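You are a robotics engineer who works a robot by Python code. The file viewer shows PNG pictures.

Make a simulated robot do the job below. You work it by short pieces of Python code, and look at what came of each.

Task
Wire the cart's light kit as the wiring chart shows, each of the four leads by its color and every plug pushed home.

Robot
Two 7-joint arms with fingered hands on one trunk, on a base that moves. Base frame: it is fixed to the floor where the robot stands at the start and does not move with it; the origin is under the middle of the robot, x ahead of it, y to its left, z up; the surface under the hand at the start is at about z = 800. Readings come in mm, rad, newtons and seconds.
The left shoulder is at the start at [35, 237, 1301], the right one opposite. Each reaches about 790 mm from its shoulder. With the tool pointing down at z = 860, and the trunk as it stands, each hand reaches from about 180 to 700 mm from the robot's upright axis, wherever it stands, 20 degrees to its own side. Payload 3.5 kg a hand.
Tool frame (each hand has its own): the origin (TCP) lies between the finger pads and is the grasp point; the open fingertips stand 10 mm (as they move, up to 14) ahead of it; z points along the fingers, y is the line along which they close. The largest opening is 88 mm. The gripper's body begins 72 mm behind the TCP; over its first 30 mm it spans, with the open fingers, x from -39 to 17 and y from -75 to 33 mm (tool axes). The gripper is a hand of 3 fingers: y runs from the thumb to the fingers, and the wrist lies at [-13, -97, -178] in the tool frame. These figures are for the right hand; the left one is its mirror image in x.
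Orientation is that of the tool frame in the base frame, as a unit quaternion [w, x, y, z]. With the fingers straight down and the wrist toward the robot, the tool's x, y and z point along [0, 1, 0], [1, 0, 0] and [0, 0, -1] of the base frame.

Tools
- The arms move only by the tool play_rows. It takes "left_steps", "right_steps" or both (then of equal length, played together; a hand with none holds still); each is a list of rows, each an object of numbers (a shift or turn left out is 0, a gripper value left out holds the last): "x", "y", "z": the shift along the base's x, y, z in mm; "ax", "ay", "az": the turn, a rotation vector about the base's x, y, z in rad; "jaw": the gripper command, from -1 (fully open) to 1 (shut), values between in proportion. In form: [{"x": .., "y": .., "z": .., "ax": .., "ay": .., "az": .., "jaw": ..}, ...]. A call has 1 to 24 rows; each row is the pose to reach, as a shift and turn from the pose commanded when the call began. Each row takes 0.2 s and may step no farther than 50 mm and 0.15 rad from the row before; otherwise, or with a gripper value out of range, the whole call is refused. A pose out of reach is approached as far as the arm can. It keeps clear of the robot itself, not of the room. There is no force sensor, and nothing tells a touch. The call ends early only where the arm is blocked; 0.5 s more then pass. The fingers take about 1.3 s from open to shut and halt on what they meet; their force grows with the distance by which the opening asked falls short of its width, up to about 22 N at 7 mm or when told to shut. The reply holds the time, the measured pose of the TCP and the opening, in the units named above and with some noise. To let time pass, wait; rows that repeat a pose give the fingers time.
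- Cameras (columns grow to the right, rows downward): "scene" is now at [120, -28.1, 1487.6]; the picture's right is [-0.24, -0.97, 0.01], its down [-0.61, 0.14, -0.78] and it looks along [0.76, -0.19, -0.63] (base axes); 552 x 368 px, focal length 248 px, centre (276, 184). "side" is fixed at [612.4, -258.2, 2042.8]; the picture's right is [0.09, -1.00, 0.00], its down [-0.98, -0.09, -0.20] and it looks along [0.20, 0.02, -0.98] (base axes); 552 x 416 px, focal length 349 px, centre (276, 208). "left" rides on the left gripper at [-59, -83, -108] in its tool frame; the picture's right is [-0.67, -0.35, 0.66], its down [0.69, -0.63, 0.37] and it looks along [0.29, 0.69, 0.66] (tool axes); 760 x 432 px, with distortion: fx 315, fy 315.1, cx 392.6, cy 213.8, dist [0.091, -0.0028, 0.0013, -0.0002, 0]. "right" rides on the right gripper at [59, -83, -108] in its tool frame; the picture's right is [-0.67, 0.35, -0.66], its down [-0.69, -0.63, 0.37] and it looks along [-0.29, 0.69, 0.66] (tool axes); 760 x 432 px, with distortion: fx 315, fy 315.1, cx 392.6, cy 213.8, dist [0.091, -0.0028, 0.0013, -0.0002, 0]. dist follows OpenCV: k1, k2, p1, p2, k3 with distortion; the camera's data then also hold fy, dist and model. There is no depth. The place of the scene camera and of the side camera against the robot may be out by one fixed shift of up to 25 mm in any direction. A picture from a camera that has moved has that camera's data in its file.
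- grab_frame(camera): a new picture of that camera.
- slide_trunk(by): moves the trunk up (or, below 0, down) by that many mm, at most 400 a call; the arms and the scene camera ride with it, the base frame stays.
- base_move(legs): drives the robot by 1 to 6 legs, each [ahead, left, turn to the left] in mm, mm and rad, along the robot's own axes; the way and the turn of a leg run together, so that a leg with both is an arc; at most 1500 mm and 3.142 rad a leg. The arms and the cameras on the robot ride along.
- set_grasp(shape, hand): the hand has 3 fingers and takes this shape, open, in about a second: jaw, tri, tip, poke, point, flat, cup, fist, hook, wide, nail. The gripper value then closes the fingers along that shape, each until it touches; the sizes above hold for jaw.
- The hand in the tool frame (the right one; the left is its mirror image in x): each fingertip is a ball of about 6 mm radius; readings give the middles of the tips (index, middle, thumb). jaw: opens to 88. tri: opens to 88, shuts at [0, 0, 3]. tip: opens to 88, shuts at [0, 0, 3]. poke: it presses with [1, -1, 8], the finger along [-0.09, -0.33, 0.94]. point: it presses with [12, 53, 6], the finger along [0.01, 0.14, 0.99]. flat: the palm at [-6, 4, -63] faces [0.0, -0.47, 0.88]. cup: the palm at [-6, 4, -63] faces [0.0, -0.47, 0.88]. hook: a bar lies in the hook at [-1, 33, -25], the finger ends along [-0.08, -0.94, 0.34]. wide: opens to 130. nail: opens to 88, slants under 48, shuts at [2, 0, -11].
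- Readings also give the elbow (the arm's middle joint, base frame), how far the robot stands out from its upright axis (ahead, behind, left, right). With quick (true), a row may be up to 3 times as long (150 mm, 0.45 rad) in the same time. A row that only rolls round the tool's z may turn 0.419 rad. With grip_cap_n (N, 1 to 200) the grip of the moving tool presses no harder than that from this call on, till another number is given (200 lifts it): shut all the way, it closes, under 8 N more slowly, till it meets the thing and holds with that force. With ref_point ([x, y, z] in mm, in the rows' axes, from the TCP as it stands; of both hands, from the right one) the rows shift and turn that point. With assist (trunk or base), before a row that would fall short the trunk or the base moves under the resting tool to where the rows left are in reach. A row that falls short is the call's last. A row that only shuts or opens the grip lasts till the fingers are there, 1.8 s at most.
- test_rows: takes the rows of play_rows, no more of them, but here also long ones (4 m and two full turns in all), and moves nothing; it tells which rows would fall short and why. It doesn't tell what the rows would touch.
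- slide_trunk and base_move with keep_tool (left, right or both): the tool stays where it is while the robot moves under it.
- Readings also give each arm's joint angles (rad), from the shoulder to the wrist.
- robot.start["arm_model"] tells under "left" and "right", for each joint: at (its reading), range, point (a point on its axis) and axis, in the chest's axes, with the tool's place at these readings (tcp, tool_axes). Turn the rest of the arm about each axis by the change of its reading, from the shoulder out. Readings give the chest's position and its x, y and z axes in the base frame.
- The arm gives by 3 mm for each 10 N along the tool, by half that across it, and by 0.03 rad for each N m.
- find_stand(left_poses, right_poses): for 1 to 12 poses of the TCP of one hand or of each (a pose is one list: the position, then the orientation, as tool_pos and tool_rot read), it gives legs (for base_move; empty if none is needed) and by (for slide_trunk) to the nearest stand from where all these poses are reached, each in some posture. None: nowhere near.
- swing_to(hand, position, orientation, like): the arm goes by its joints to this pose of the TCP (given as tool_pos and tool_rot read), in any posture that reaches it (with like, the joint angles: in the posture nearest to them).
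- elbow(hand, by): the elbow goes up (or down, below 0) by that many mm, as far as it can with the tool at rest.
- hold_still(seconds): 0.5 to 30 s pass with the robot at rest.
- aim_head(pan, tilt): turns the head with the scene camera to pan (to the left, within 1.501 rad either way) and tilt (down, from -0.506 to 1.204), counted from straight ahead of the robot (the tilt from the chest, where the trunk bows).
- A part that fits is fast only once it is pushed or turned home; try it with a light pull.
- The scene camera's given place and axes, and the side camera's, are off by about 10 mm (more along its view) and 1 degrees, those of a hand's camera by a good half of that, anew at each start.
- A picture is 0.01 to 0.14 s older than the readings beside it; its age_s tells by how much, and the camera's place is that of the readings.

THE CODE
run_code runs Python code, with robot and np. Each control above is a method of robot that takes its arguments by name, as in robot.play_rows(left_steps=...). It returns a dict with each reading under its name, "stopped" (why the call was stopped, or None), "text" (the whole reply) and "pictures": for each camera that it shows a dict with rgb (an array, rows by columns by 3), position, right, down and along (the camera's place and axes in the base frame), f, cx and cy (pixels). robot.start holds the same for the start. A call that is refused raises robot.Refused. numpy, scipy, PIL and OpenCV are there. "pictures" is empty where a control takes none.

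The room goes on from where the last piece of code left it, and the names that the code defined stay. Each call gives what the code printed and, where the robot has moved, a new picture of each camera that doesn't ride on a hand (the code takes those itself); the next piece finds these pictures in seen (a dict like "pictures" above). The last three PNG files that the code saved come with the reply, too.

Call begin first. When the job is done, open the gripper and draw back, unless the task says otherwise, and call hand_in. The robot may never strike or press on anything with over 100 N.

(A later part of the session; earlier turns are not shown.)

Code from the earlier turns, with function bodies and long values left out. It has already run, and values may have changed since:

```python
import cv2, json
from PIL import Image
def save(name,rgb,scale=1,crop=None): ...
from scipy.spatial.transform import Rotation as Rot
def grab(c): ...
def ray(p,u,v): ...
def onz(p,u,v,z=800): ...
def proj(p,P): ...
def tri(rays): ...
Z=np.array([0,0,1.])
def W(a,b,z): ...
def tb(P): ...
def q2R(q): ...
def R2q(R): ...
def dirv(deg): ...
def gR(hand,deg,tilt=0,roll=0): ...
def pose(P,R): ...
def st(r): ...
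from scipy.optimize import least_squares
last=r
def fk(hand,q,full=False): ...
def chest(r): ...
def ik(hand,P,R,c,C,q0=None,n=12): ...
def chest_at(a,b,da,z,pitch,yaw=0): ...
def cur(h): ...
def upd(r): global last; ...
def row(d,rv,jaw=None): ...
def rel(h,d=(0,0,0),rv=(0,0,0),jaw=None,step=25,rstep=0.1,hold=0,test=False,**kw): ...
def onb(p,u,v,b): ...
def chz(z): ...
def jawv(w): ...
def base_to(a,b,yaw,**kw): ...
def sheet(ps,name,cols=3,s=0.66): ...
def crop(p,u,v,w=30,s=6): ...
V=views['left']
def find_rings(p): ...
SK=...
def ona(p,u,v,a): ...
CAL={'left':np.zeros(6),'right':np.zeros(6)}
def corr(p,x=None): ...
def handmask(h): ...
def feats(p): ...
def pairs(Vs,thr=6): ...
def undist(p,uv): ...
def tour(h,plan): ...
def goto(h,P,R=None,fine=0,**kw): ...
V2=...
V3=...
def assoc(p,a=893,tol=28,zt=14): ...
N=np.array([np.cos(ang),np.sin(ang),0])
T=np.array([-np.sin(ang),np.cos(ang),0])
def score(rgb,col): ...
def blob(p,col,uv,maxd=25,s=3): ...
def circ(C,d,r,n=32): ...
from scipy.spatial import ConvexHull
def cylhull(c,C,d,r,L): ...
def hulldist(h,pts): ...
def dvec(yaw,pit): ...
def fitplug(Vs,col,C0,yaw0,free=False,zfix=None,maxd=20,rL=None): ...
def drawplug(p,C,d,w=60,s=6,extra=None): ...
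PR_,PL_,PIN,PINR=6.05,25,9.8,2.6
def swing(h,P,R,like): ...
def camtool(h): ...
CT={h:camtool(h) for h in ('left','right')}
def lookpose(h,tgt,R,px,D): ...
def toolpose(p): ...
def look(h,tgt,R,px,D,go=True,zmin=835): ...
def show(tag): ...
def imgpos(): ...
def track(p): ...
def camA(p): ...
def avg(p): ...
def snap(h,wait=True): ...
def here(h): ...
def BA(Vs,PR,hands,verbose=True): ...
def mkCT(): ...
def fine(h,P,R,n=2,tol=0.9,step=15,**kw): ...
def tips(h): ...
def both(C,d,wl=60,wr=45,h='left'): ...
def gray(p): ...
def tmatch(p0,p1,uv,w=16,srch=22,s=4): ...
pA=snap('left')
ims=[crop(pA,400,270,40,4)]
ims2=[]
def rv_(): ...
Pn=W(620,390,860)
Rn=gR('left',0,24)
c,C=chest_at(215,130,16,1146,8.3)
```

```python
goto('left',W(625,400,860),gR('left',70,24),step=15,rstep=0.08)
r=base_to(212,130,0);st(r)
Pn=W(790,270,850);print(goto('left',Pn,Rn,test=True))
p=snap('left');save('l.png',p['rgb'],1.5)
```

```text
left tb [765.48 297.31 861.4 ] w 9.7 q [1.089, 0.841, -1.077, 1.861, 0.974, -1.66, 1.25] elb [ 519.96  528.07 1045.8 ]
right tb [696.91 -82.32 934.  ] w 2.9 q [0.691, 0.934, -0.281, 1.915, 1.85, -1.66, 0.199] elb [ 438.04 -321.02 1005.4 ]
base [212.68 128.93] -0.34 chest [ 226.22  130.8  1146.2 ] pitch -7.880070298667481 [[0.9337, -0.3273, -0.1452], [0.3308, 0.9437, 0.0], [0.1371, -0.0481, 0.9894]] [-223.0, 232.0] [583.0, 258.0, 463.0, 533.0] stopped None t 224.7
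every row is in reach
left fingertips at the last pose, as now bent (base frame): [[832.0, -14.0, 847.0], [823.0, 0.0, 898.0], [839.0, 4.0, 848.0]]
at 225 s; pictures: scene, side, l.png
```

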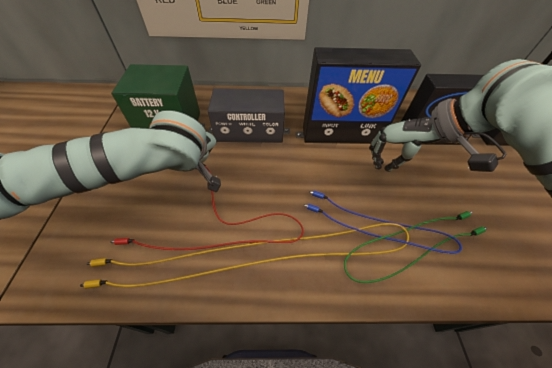

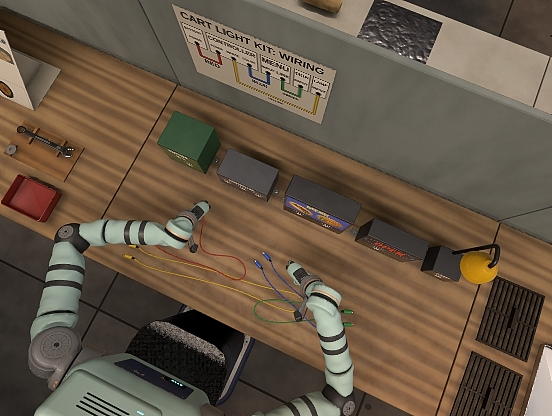

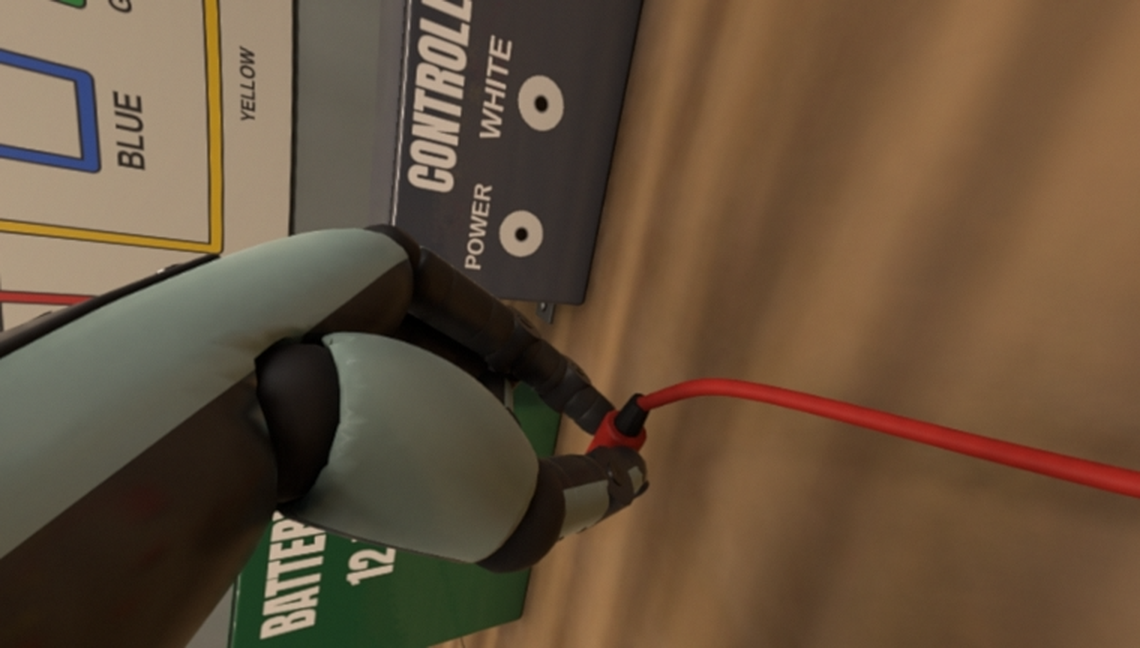

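```python
goto('left',W(790,270,850),Rn,step=15,rstep=0.08)
goto('left',W(828,255,848),Rn,step=15)
st(last)
tgt=W(860,255,845)
pa=look('right',tgt,gR('right',-35,0,0),(400,90),250,zmin=830)
pl=snap('left');save('l.png',pl['rgb'],1.5)
if pa is not None: save('r.png',pa['rgb'],1.5)
```

```text
left tb [827.51 254.36 844.7 ] w 0.1 q [1.199, 0.824, -1.131, 1.321, 1.918, -0.846, -0.96] elb [ 532.87  516.9  1066.7 ]
right tb [697.84 -82.85 934.  ] w 2.9 q [0.691, 0.934, -0.281, 1.915, 1.85, -1.66, 0.199] elb [ 438.04 -321.02 1005.4 ]
base [212.59 128.9 ] -0.34 chest [ 226.55  131.98 1145.2 ] pitch -7.920561660613028 [[0.9336, -0.3272, -0.1461], [0.3308, 0.9437, 0.0003], [0.1378, -0.0486, 0.9893]] [-223.0, 232.0] [634.0, 258.0, 453.0, 533.0] stopped None t 230.3
look tcp [833.28 114.   852.98] cam [729.35  77.62 963.17]
at 237 s; pictures: scene, side, l.png, r.png
```

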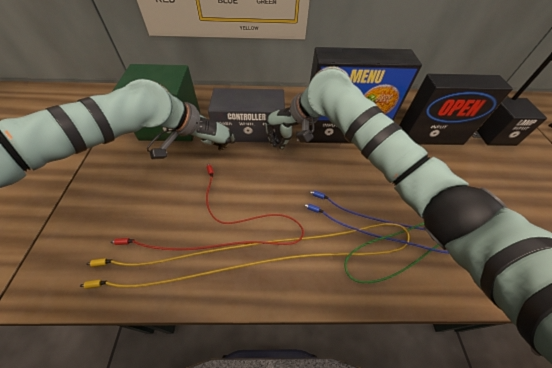

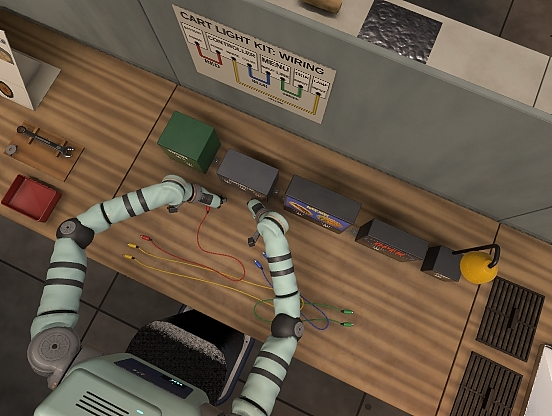

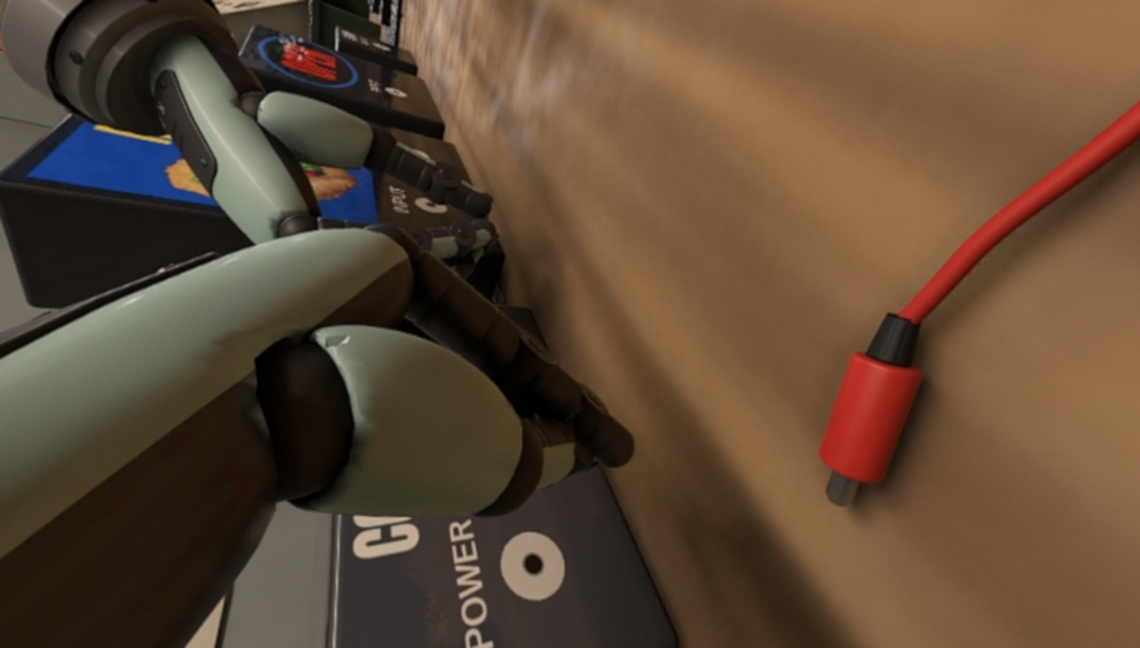

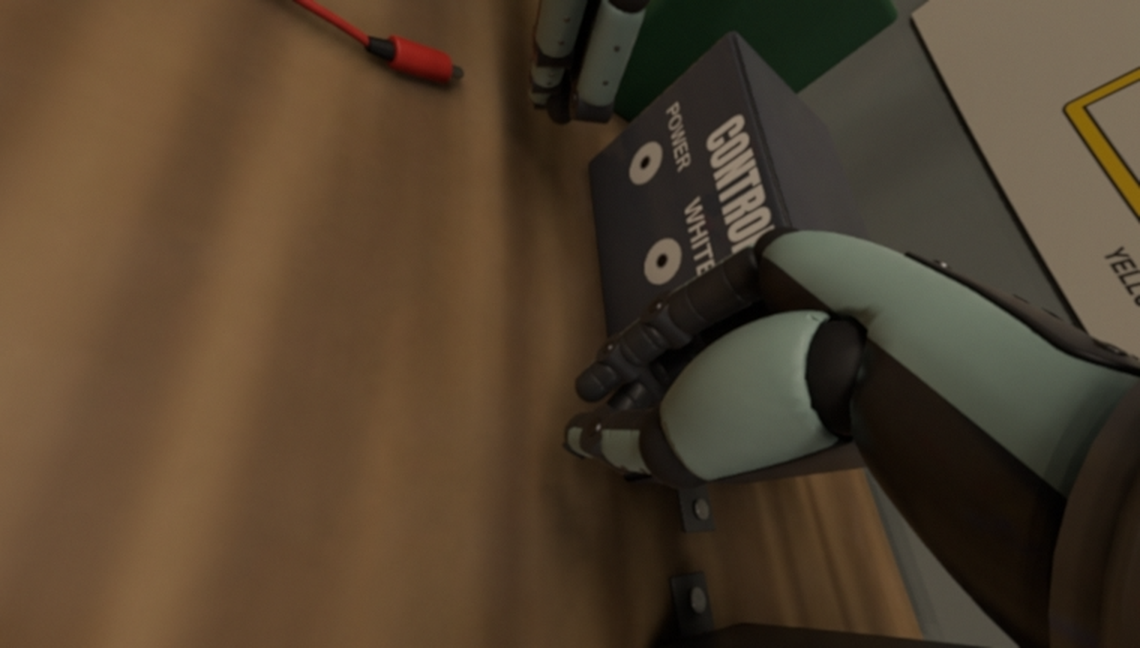

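```python
c=corr(pl);C0=onz(c,870/1.5,418/1.5,806.2);print(tb(C0))
R1=fitplug([pl,pa],'red',C0,10,maxd=30,zfix=806.2)
ims=[drawplug(pl,R1[0],R1[1],60,4),drawplug(pa,R1[0],R1[1],40,6)]
rel('left',-N*40+Z*30)
upd(robot.set_grasp(shape='nail',hand='left'));rel('left',jaw=jawv(23));print(last['left_grip_width'],last['left_fingertips'])
pa=look('right',R1[0]+Z*10,gR('right',-25,0,0),(390,120),230,zmin=830)
Image.fromarray(np.hstack(ims)).save('v.png')
```

```text
[785.57 287.61 806.2 ]
red 2 [786.   287.11 806.2 ] yaw,pitch [19.71  0.  ] r,L 6.05 25 med 1.5
23.4 [[-1.6, 17.3, -9.8], [7.1, -2.0, -41.2], [-1.5, -18.4, -11.3]]
look tcp [787.33 171.92 829.88] cam [691.29 118.04 940.08]
unsafe
at 244 s; pictures: scene, side, v.png
```

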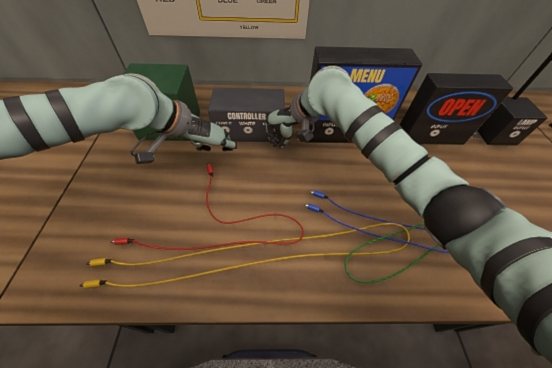

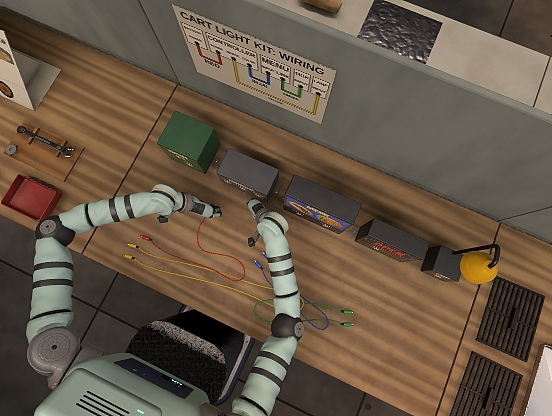

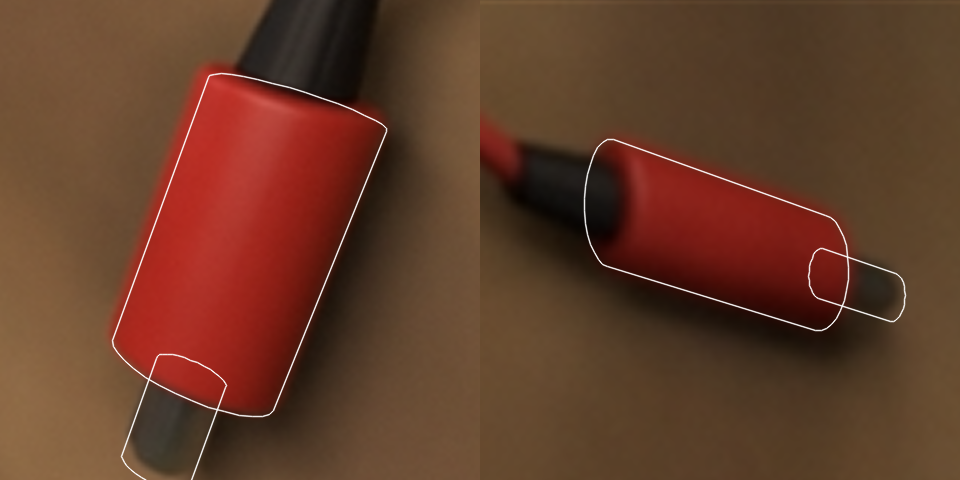

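```python
pa=look('right',R1[0]+Z*14,gR('right',-25,0,0),(390,120),230,zmin=830)
gN={'left':np.array([-1.8,-0.5,-11]),'right':np.array([1.8,-0.5,-11])}
def descend(h,feat,nmax=8,step=1.0):
    # step down until the picture stops following the command
    p0_=snap(h);c0=corr(p0_);uvp=proj(c0,feat)[0];lag=0
    tp=tips(h);uvi=proj(c0,tp[0])[0];uvt=proj(c0,tp[2])[0]
    for i in range(1,nmax+1):
        rel(h,-Z*step,hold=2);p=snap(h,False)
        m=tmatch(p0_,p,uvp);pr_=proj(c0,feat+Z*i*step)[0]-uvp
        got=m@pr_/(pr_@pr_)*i*step;lag=i*step-got
        fi=tmatch(p0_,p,uvi,12,8);ft=tmatch(p0_,p,uvt,12,8)
        P,R=toolpose(p)
        print(i,'z',(P+R@gN[h])[2].round(1),'got',got.round(1),'index',fi,'thumb',ft)
        if lag>1.2 or max(np.linalg.norm(fi),np.linalg.norm(ft))>1.5: break
    return lag
Rg=gR('left',R1[2],20);G=R1[0]-dirv(R1[2])*6;G[2]=812
goto('left',G+Z*35-Rg@gN['left'],Rg)
fine('left',G+Z*10-Rg@gN['left'],Rg,step=10);fine('left',G-Rg@gN['left'],Rg,step=4,n=1)
pl,pr,im1=both(R1[0],R1[1]);Image.fromarray(im1).save('v.png');save('l.png',pl['rgb'],1.5)
print([tb(t) for t in tips('left')])
```

```text
look tcp [787.33 171.92 833.88] cam [691.29 118.04 944.08]
fine left 2 [0.79 0.23 0.14] 0.13
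fine left 1 [-0.39 -2.1  -0.17] 0.57
[array([785.8 , 265.04, 811.76]), array([777.28, 283.89, 843.24]), array([774.12, 299.74, 813.52])]
at 250 s; pictures: scene, side, v.png, l.png
```

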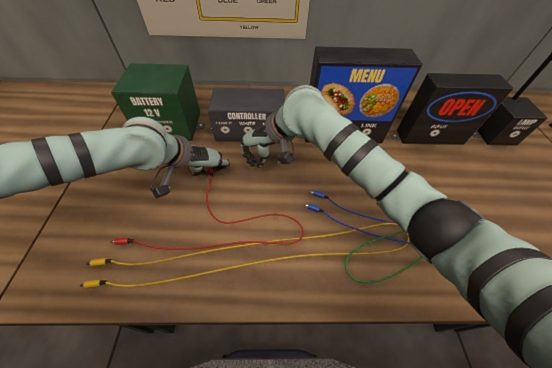

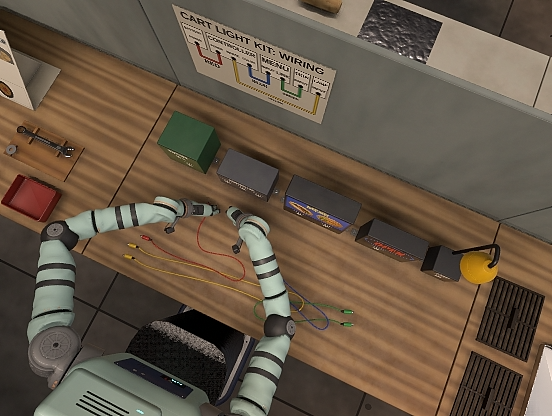

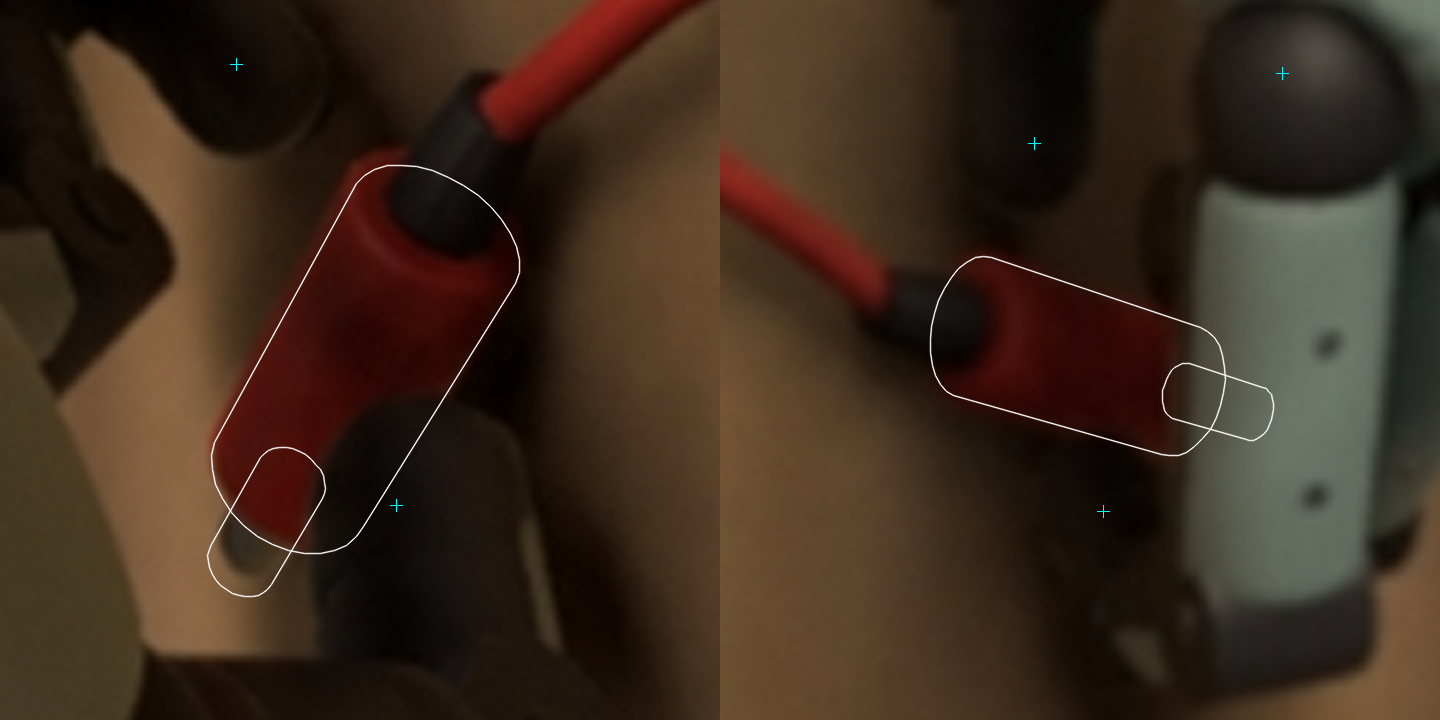

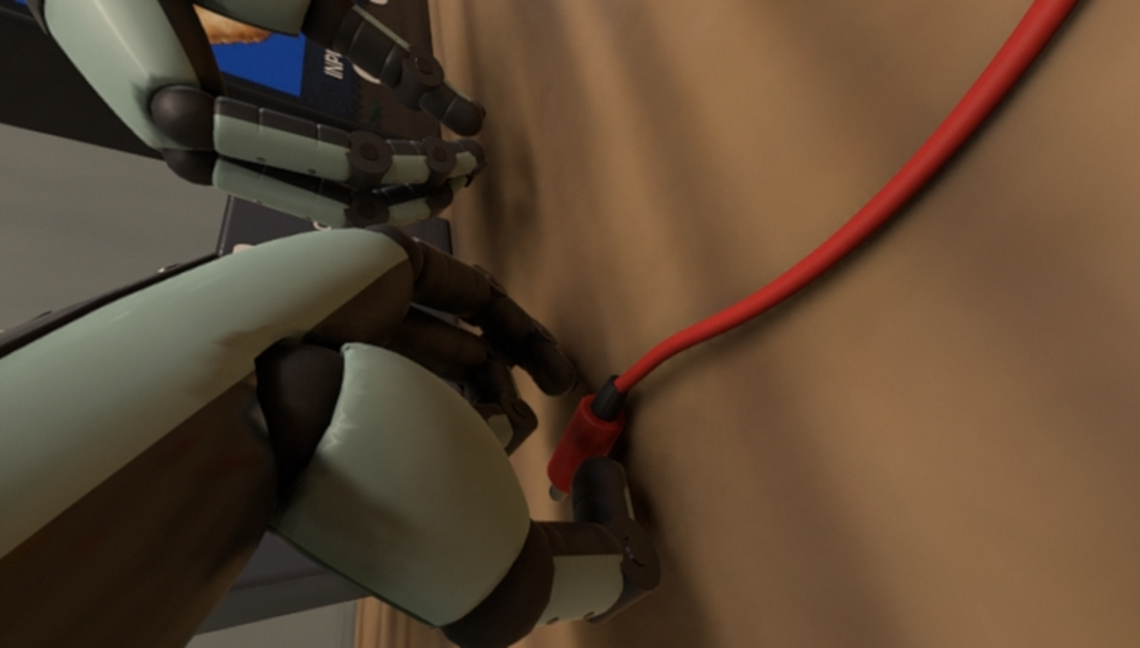

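```python
rel('left',T*1.5,hold=2)
lag=descend('left',R1[0]-R1[1]*14)
rel('left',jaw=1,grip_cap_n=5);rel('left',jaw=1,hold=3);print(last['left_grip_width'],last['left_fingertips'])
pl,pr,im1=both(R1[0],R1[1]);print([tb(t) for t in tips('left')])
rel('left',Z*16,step=6,hold=2);print(last['left_grip_width'],last['left_fingertips'])
pl,pr,im2=both(R1[0]+15*Z,R1[1])
Image.fromarray(np.vstack([im1,im2])).save('v.png')
```

```text
1 z 810.6 got -0.0 index [-0.03  0.03] thumb [-0.02 -0.26]
2 z 811.0 got 1.3 index [-0.21 -0.28] thumb [ 0.04 -0.14]
3 z 808.7 got 2.0 index [-0.8  -0.91] thumb [-0.04 -0.29]
4 z 807.2 got 3.7 index [-1.76 -2.21] thumb [ 0.19 -0.31]
7.9 [[-2.8, 8.8, -10.1], [8.2, -2.9, -47.0], [-2.3, -12.3, -11.1]]
[array([781.42, 277.03, 806.37]), array([775.14, 287.43, 844.73]), array([774.56, 296.99, 807.37])]
7.8 [[-2.8, 8.8, -10.1], [8.2, -2.9, -47.0], [-2.3, -12.3, -11.1]]
at 260 s; pictures: scene, side, v.png
```

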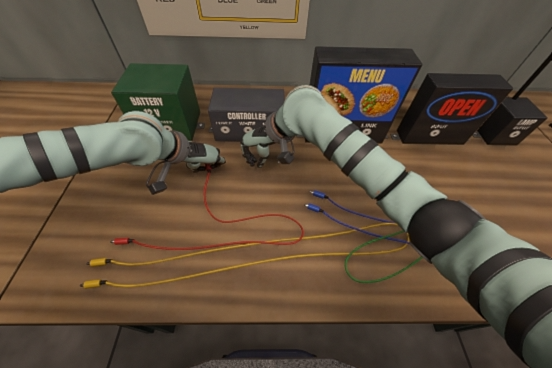

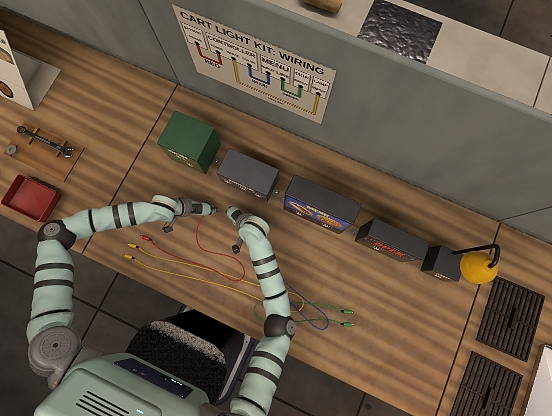

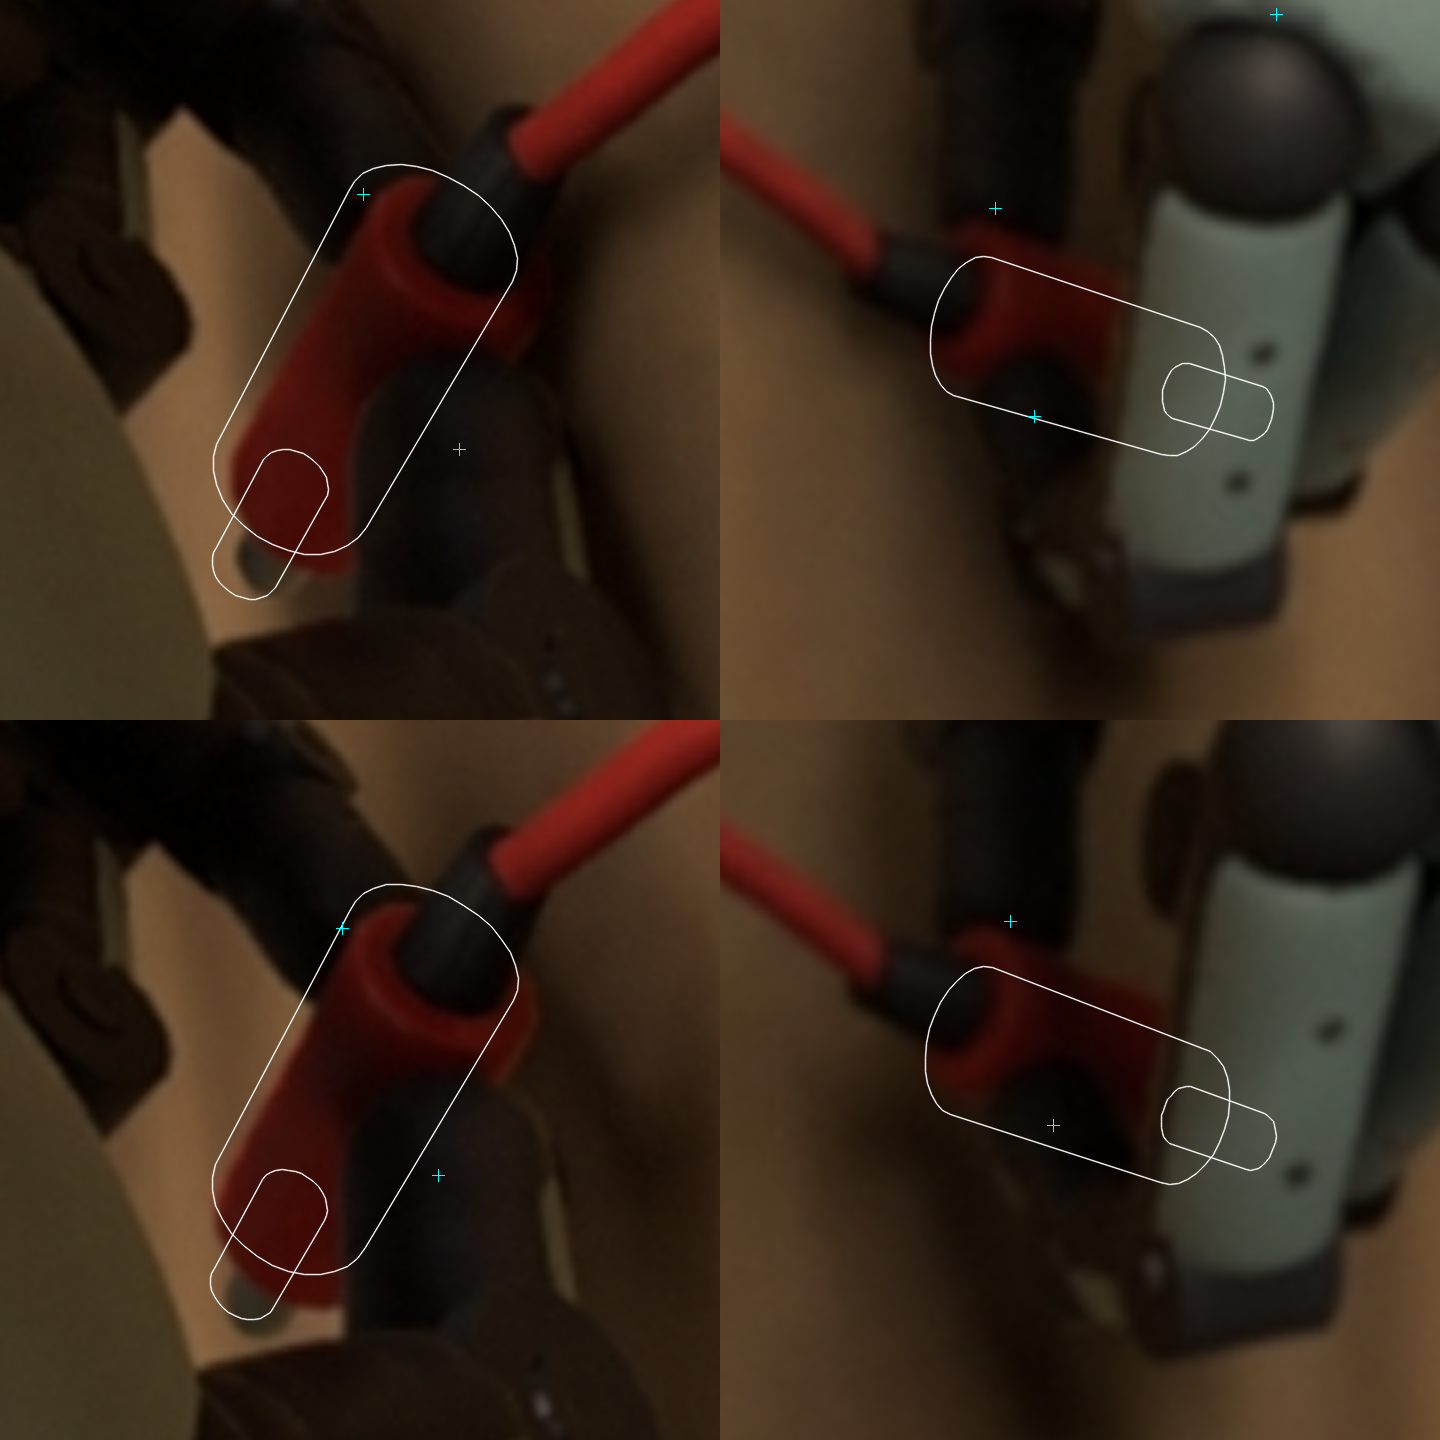

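```python
def own(h='left',w=45,s=4):
    p=snap(h);u=(385,255) if h=='left' else (400,255)
    im=crop(p,u[0],u[1],w,s).astype(np.float32);return p,np.clip(255*(im/255)**0.7,0,255).astype(np.uint8)
pA,i0=own();ims=[i0]
def chk(tag):
    p,i=own();ims.append(i);print(tag,tmatch(pA,p,(392,240),10,10),last['left_grip_width'],last['left_fingertips'])
rel('left',jaw=1,grip_cap_n=12);upd(robot.hold_still(seconds=2));chk('12')
rel('left',rv=Z*0.5);chk('+.5')
rel('left',rv=-Z*0.9);chk('-.4')
rel('left',rv=Z*0.4);chk('0')
rel('left',jaw=1,grip_cap_n=18);upd(robot.hold_still(seconds=3));chk('18')
rel('left',rv=Z*0.4);rel('left',rv=-Z*0.75);chk('-.35')
upd(robot.hold_still(seconds=5));chk('wait')
Image.fromarray(np.vstack([np.hstack(ims[:4]),np.hstack(ims[4:8])])).save('v.png')
```

```text
12 [-0.01 -0.33] 6.3 [[-2.5, 8.1, -10.0], [8.2, -1.8, -48.8], [-2.7, -12.7, -10.3]]
+.5 [-2.78 -9.66] 6.7 [[-2.5, 8.1, -10.0], [8.2, -1.8, -48.8], [-2.1, -13.3, -11.4]]
-.4 [0.27 0.19] 6.5 [[-2.5, 8.1, -10.0], [8.2, -1.8, -48.8], [-2.1, -13.3, -11.4]]
0 [1.25 0.02] 6.5 [[-2.5, 8.1, -10.0], [8.2, -1.8, -48.8], [-2.0, -12.4, -11.1]]
18 [ 1.24 -0.41] 6.1 [[-2.5, 8.1, -10.0], [8.2, -1.8, -48.8], [-2.0, -12.4, -11.1]]
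-.35 [0.49 0.69] 6.1 [[-3.5, 6.6, -10.6], [8.2, -1.8, -48.8], [-2.6, -11.7, -10.3]]
wait [ -3.25 -10.  ] 6.0 [[-3.5, 8.5, -10.3], [8.2, -1.8, -48.8], [-0.6, -11.8, -12.1]]
at 283 s; pictures: scene, side, v.png
```

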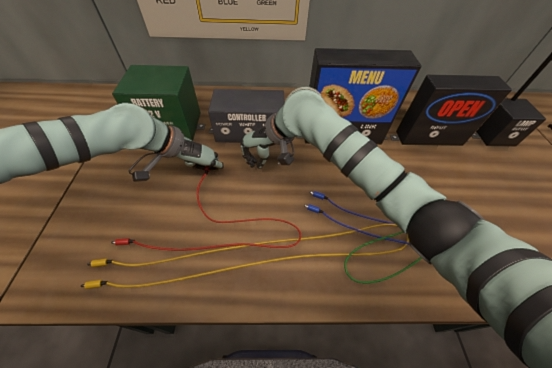

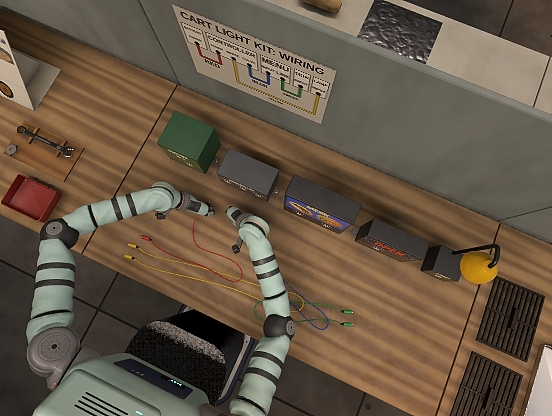

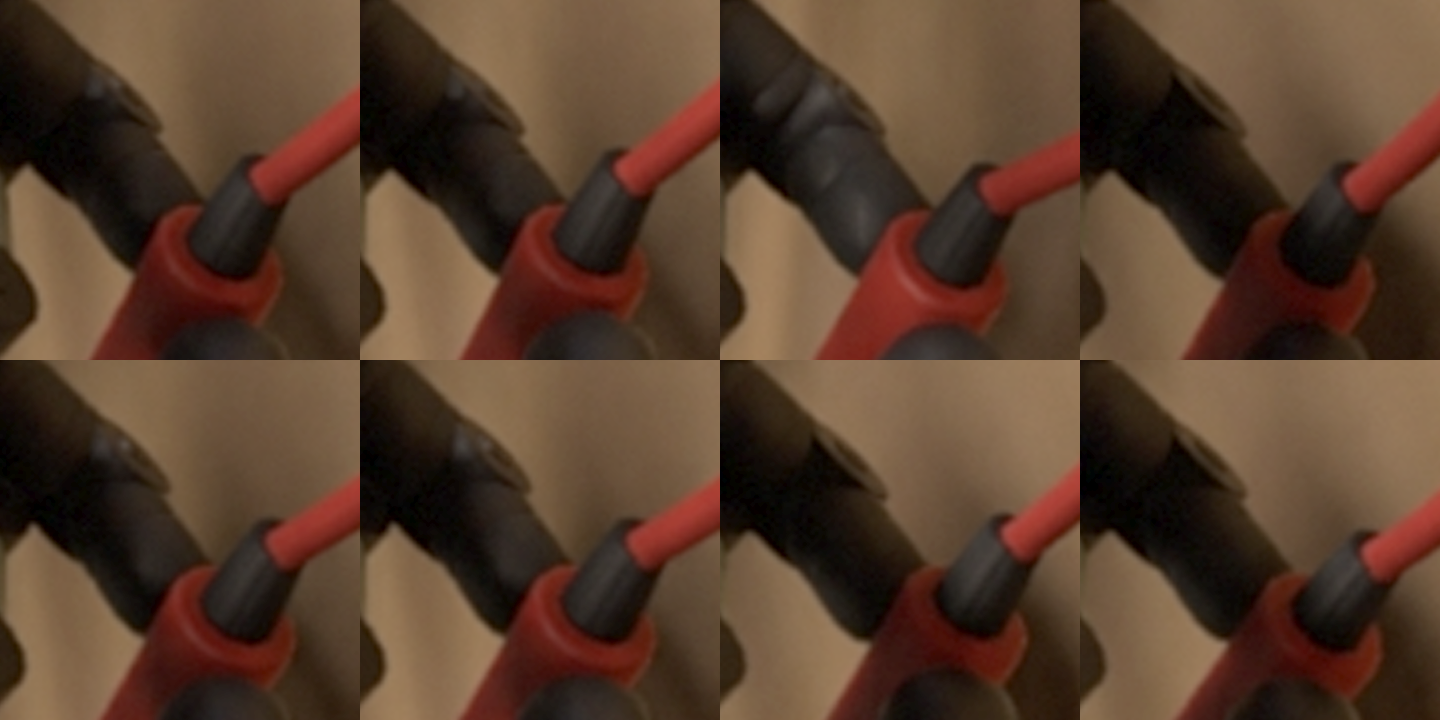

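```python
p=seen['scene']
print('rings',[ona(p,*uv,890).round(0) for uv in [(226,132),(248,132),(329,133),(435,134),(515,135)]])
for n,uvs in dict(bat=[(114,94),(176,94)],ctl=[(210,113),(283,113)],menu=[(318,66),(418,68)],sign=[(433,89),(508,90)],lamp=[(517,113),(546,113)]).items():
    print(n,[ona(p,*uv,890).round(0) for uv in uvs])
c=corr(V2[1]);print('bat',[ona(c,u/.66,v/.66,890).round(0) for u,v in [(598-502,88),(724-502,12),(776-502,107)]])
c=corr(V3[2]);print('sign',[ona(c,u/.66,v/.66,890).round(0) for u,v in [(853-502,574-570),(966-502,643-570),(782-502,672-570)]])
c=corr(V3[0]);print('menu',[ona(c,u/.66,v/.66,890).round(0) for u,v in [(1345-1004,290-285),(1408-1004,372-285),(1267-1004,335-285)]])
```

```text
rings [array([890., 267., 847.]), array([890., 208., 847.]), array([890., -13., 843.]), array([ 890., -305.,  839.]), array([ 890., -527.,  836.])]
bat [array([890., 509., 964.]), array([890., 365., 964.])]
ctl [array([890., 297., 910.]), array([890., 114., 910.])]
menu [array([ 890.,   43., 1031.]), array([ 890., -170., 1027.])]
sign [array([ 890., -228.,  977.]), array([ 890., -402.,  975.])]
lamp [array([ 890., -474.,  910.]), array([ 890., -547.,  910.])]
bat [array([890., 498., 948.]), array([890., 363., 943.]), array([890., 354., 806.])]
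sign [array([ 890., -236.,  974.]), array([ 890., -398.,  986.]), array([ 890., -241.,  799.])]
menu [array([890.,  -8., 998.]), array([ 890., -177., 1021.]), array([890.,  38., 829.])]
at 283 s; pictures: none, as the robot has not moved
```

```python
BOX=[(355,500,960),(100,290,910),(-178,40,1030),(-402,-230,985),(-565,-465,915)]
SPH=np.array([[0,0,2,13],[-5,25,-22,20],[-7,38,-48,24],[-7,22,-80,24],[-11,-20,-95,30],[-13,-55,-125,42],[-13,-97,-178,55],[0,-28,-35,18],[0,-28,-65,24],[64,-90,-115,36],[35,-80,-135,25]],float)
def spheres(h,P,R):
    S=SPH[:,:3]*([1,1,1] if h=='right' else [-1,1,1]);return P+S@R.T,SPH[:,3]
def clearance(h,P,R,other=None):
    S,r=spheres(h,P,R);a=S@N;b=S@T;z=S[:,2]
    cl=np.min(z-r-812)
    for b0,b1,zt in BOX:
        d=np.sqrt(np.maximum(890-a,0)**2+np.maximum(np.maximum(b0-b,b-b1),0)**2+np.maximum(z-zt,0)**2)-r;cl=min(cl,d.min())
    if other is not None:
        S2,r2=other;cl=min(cl,(np.linalg.norm(S[:,None]-S2[None],axis=2)-r[:,None]-r2[None]).min())
    return cl
def plan_view(h,tgt,az,el,D=230,other=None,n=4000,seed=0):
    # az: angle of the camera from the panel plane toward the robot; camera on the hand's own side
    sgn=-1 if h=='right' else 1
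    v=(sgn*T*np.cos(np.radians(az))-N*np.sin(np.radians(az)))*np.cos(np.radians(el))+Z*np.sin(np.radians(el))
    cam=tgt+v*D;cp,cR=CT[h];rng=np.random.default_rng(seed);out=[]
    c,C=chest(last);sh=c+C@np.array([50,sgn*237,8]);P0,R0=cur(h)
    for i in range(n):
        u=rng.uniform(150,450);w=rng.uniform(70,330)
        if w>min(330,150+(400-u)*1.2) or (u>390 and w>125): continue
        px=(u,w) if h=='right' else (785-u,w)
        dt=cR@undist(V[0],[px])[0]
        ax=np.cross(dt,-v);R=Rot.from_rotvec(-v*rng.uniform(0,2*np.pi)).as_matrix()@Rot.from_rotvec(ax/np.linalg.norm(ax)*np.arccos(np.clip(-dt@v,-1,1))).as_matrix()
        P=cam-R@cp;cl=clearance(h,P,R,other)
        if cl<12: continue
        wr=P+R@np.array([sgn*13,-97,-178]);d=np.linalg.norm(wr-sh)
        if d>560 or d<260: continue
        cost=Rot.from_matrix(R@R0.T).magnitude()-min(cl,30)/60+max(0,d-520)/80
        out.append((cost,P,R,px,cl,d))
    out.sort(key=lambda o:o[0]);return out
def path_clear(h,P,R,other=None,P0=None,R0=None):
    if P0 is None: P0,R0=cur(h)
    rv=Rot.from_matrix(R@R0.T).as_rotvec()
    return min(clearance(h,P0+(P-P0)*s,Rot.from_rotvec(rv*s).as_matrix()@R0,other) for s in np.linspace(0.1,1,15))
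def observe(h,tgt,az,el,D=230,go=True):
    o_='left' if h=='right' else 'right';other=spheres(o_,*cur(o_))
    out=plan_view(h,tgt,az,el,D,other)
    for cost,P,R,px,cl,d in out[:8]:
        pc=path_clear(h,P,R,other)
        if pc<4: continue
        t=goto(h,P,R,test=True)
        if t.startswith('every'):
            print('view',tb(P),'px',np.round(px),'clear',round(cl),round(pc),'reach',round(d))
            if not go: return None
            goto(h,P,R);return snap(h)
    print('no view',len(out),[round(path_clear(h,o[1],o[2],other)) for o in out[:8]]);return None
goto('right',W(740,110,880))
Rn=gR('left',0,20);G=SK['pw']-N*42+Z*1
goto('left',G-Rn@gN['left'],Rn,step=15)
pa=observe('right',SK['pw']-N*15,25,14,230)
pl=snap('left');save('l.png',pl['rgb'],1.5)
if pa is not None: save('r.png',pa['rgb'],1.5)
st(last)
```

```text
view [891.58 146.38 958.38] px [166. 114.] clear 33 28 reach 525
left tb [854.53 255.86 836.1 ] w 4.4 q [1.285, 0.719, -1.203, 1.051, 2.166, -0.925, -1.133] elb [ 554.21  481.88 1075.  ]
right tb [891.61 145.72 956.  ] w 2.9 q [0.88, 0.204, -0.278, 1.183, 1.854, -0.651, -1.88] elb [ 500.89 -122.18  939.9 ]
base [212.59 128.9 ] -0.34 chest [ 227.79  131.77 1144.7 ] pitch -7.978413375547259 [[0.9334, -0.3273, -0.147], [0.3308, 0.9437, -0.0004], [0.1388, -0.0482, 0.9891]] [-223.0, 232.0] [697.0, 258.0, 417.0, 322.0] stopped None t 289.8
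at 290 s; pictures: scene, side, l.png, r.png
```

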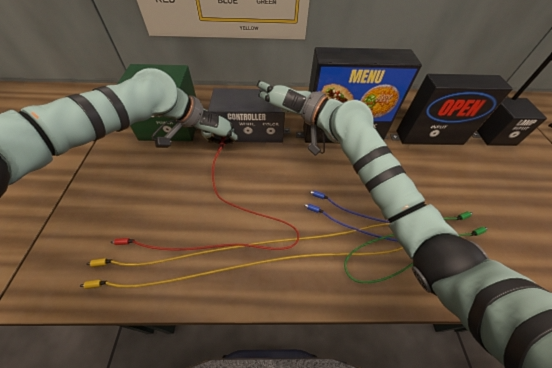

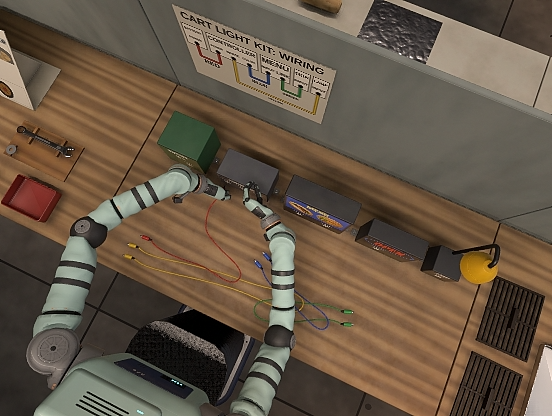

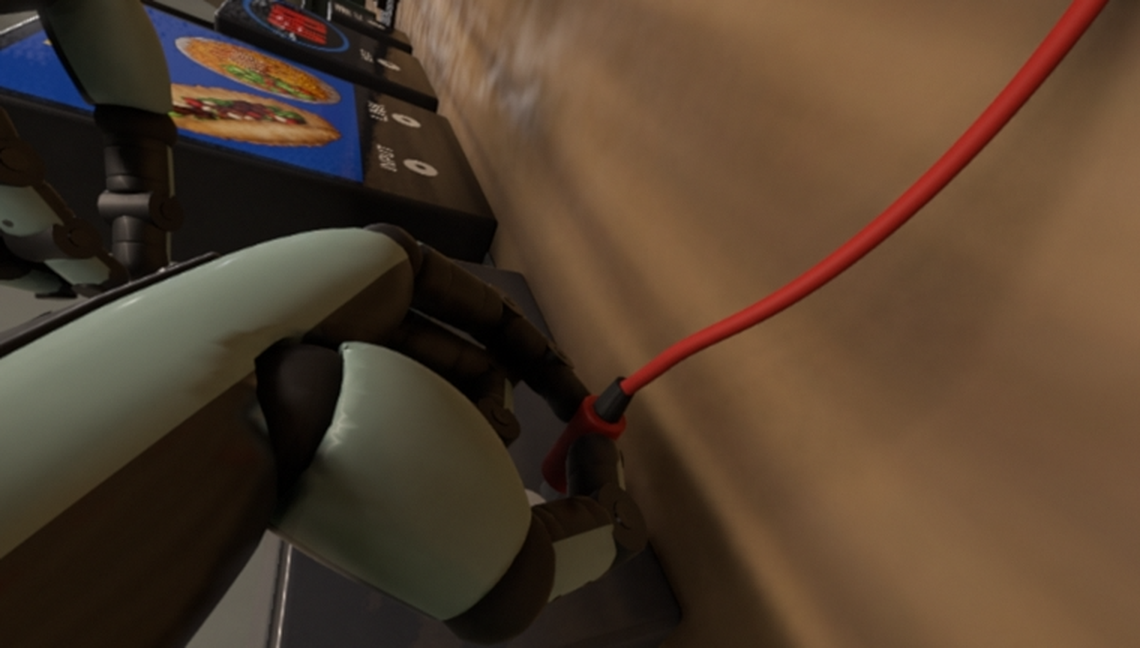

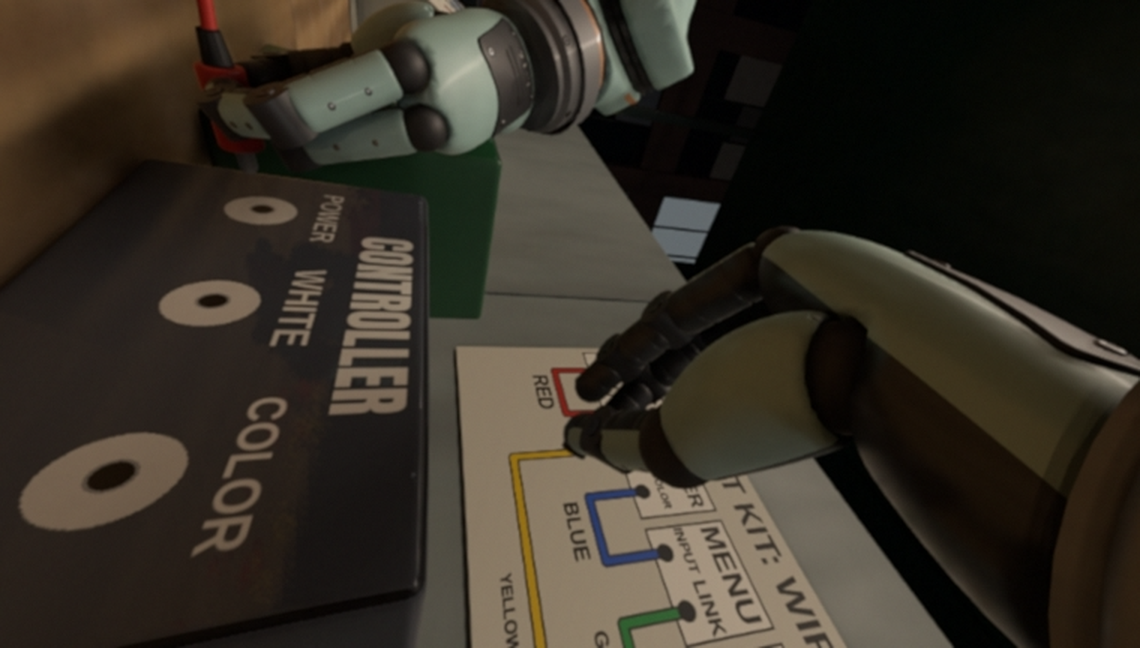

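```python
def gam(im,g=0.6): return np.clip(255*(np.asarray(im,np.float32)/255)**g,0,255).astype(np.uint8)
def ringfix(p,verbose=True):
    # refine this picture's camera place by the rings in it
    p['dv']=np.zeros(6);rings=find_rings(p);c=corr(p);ob=[]
    for k,S in SK.items():
        if (S-c['position'])@c['along']<30: continue
        uv=proj(c,S)[0]
        for o in rings:
            if np.linalg.norm(o['uv']-uv)<8: ob.append((k,o['uv']))
    if not ob: 
        if verbose: print('no rings')
        return p
    def f(x):
        c=corr(p,CAL[p['h']]+x);return np.r_[(proj(c,[SK[k] for k,_ in ob])-np.array([u for _,u in ob])).ravel()/0.15,x/np.array([.6,.6,.6,.1,.1,.1])]
    so=least_squares(f,np.zeros(6));p['dv']=so.x
    if verbose: print('rings',[k for k,_ in ob],so.x,'res',(so.fun[:-6]*.15).round(2))
    return p
def corr(p,x=None):
    x=CAL[p['h']]+p.get('dv',0) if x is None else x
    A=camA(p)
    q=dict(p);q['position']=np.array(p['position'])+A@x[:3];B=A@Rot.from_rotvec(x[3:]/100).as_matrix()
    q['right'],q['down'],q['along']=B.T
    return q
def colorpts(p,col,C,d,s=4,margin=9):
    c=corr(p);h=cylhull(c,C,d,PR_,PL_);uv=proj(c,C)[0];w=60
    im=crop(p,uv[0],uv[1],w,s).astype(np.float32);R_,G_,B_=im[...,0],im[...,1],im[...,2]
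    if col=='red': sc=(R_-1.75*G_)/(R_+G_+B_+15);th=0.10
    elif col=='blue': sc=(B_-R_)/(R_+G_+B_+15);th=0.12
    elif col=='green': sc=(G_-R_)/(R_+G_+B_+15);th=0.12
    else: sc=(G_-2.2*B_)/(R_+G_+B_+15);th=0.06
    m=(cv2.GaussianBlur(sc,(0,0),1.5)>th).astype(np.uint8)
    cs,_=cv2.findContours(m,cv2.RETR_EXTERNAL,cv2.CHAIN_APPROX_NONE);out=[]
    for cn in cs:
        if cv2.contourArea(cn)<4*s*s: continue
        pts=cn[::3,0]/s-w+uv
        if np.mean(hulldist(h,pts)<margin*0.5)>0.6: out.append(pts)
    return np.vstack(out) if out else np.zeros((0,2))
RELL=10
def model_pts(C,d): return dict(tip=C+d*(PL_/2+PIN),front=C+d*PL_/2,rear=C-d*PL_/2,rel=C-d*(PL_/2+RELL))
def fitheld(ps,col,C0,d0,marks=(),verbose=True,sig0=3):
    C,d=C0.copy(),d0.copy();yaw=np.degrees(np.arctan2(d@T,d@N));pit=np.degrees(np.arcsin(d[2]));x=np.r_[C,yaw,pit];x00=x.copy()
    cs=[corr(p) for p in ps]
    for it,sc in enumerate((2.5,1.5,0.8,0.6)):
        pts=[colorpts(p,col,x[:3],dvec(*x[3:])) for p in ps]
        def f(x):
            C,d=x[:3],dvec(*x[3:]);r=[]
            for c,b in zip(cs,pts):
                if len(b)==0: continue
                e=hulldist(cylhull(c,C,d,PR_,PL_),b)-BIAS
                r.append(np.where(e>0,np.sqrt(2*(np.sqrt(1+(e/.5)**2)-1)),-(sc/.5)*np.sqrt(e**2/(e**2+sc**2))*0.7)*0.35)
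            mp=model_pts(C,d)
            for i,k,uv in marks: r.append((proj(cs[i],mp[k])[0]-uv)/0.3)
            r.append((x-x00)/np.array([sig0,sig0,sig0,8,8]))
            return np.concatenate(r)
        so=least_squares(f,x,diff_step=None);x=so.x
    C,d=x[:3],dvec(*x[3:])
    if verbose: print('held',tb(C),'yaw,pitch',x[3:],'tip',tb(model_pts(C,d)['tip']),'sd',np.sqrt(np.diag(np.linalg.inv(so.jac.T@so.jac))))
    return C,d,pts
BIAS=0.2
def drawheld(p,C,d,w=45,s=8,pts=None,extra=None,g=0.6,ctr=None):
    c=corr(p);uv=np.round(proj(c,C if ctr is None else ctr)[0]);im=gam(crop(p,uv[0],uv[1],w,s),g).copy()
    tf=lambda q:((np.array(q)-uv+w)*s).round().astype(np.int32)
    for P in [np.vstack([circ(C+d*PL_/2,d,PR_),circ(C-d*PL_/2,d,PR_)]),np.vstack([circ(C+d*PL_/2,d,2.5),circ(C+d*(PL_/2+PIN-2),d,2.5),circ(C+d*(PL_/2+PIN),d,1.3)]),np.vstack([circ(C-d*PL_/2,d,3.8),circ(C-d*(PL_/2+RELL),d,2.7)])]:
        q=proj(c,P);h=ConvexHull(q);cv2.polylines(im,[tf(q[h.vertices])],True,(255,255,255),1,cv2.LINE_AA)
    if pts is not None:
        for q in pts[::2]: cv2.circle(im,tuple(int(x) for x in tf(q)),1,(0,255,0),-1)
    if extra is not None:
        for q in proj(c,extra): cv2.drawMarker(im,tuple(int(x) for x in tf(q)),(0,255,255),cv2.MARKER_CROSS,12,1)
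    cv2.putText(im,'%d,%d w%d s%d'%(uv[0],uv[1],w,s),(4,14),0,0.45,(255,255,0),1)
    return im
ringfix(pa)
P,R=toolpose(pl);d0=dirv(0);C0=P+R@gN['left']+d0*6
C,d,pts=fitheld([pl,pa],'red',C0,d0)
Image.fromarray(np.hstack([drawheld(pl,C,d,pts=pts[0],extra=[SK['pw']]),drawheld(pa,C,d,60,6,pts=pts[1],extra=[SK['pw']])])).save('v.png')
```

```text
rings ['pw', 'wh'] [-0.11 -0.66 -0.13  0.02 -0.    0.03] res [ 0.02  0.   -0.02 -0.02]
held [854.64 257.48 841.16] yaw,pitch [-1.19 -0.09] tip [876.94 257.02 841.12] sd [0.11 0.13 0.09 0.85 0.52]
at 290 s; pictures: v.png
```

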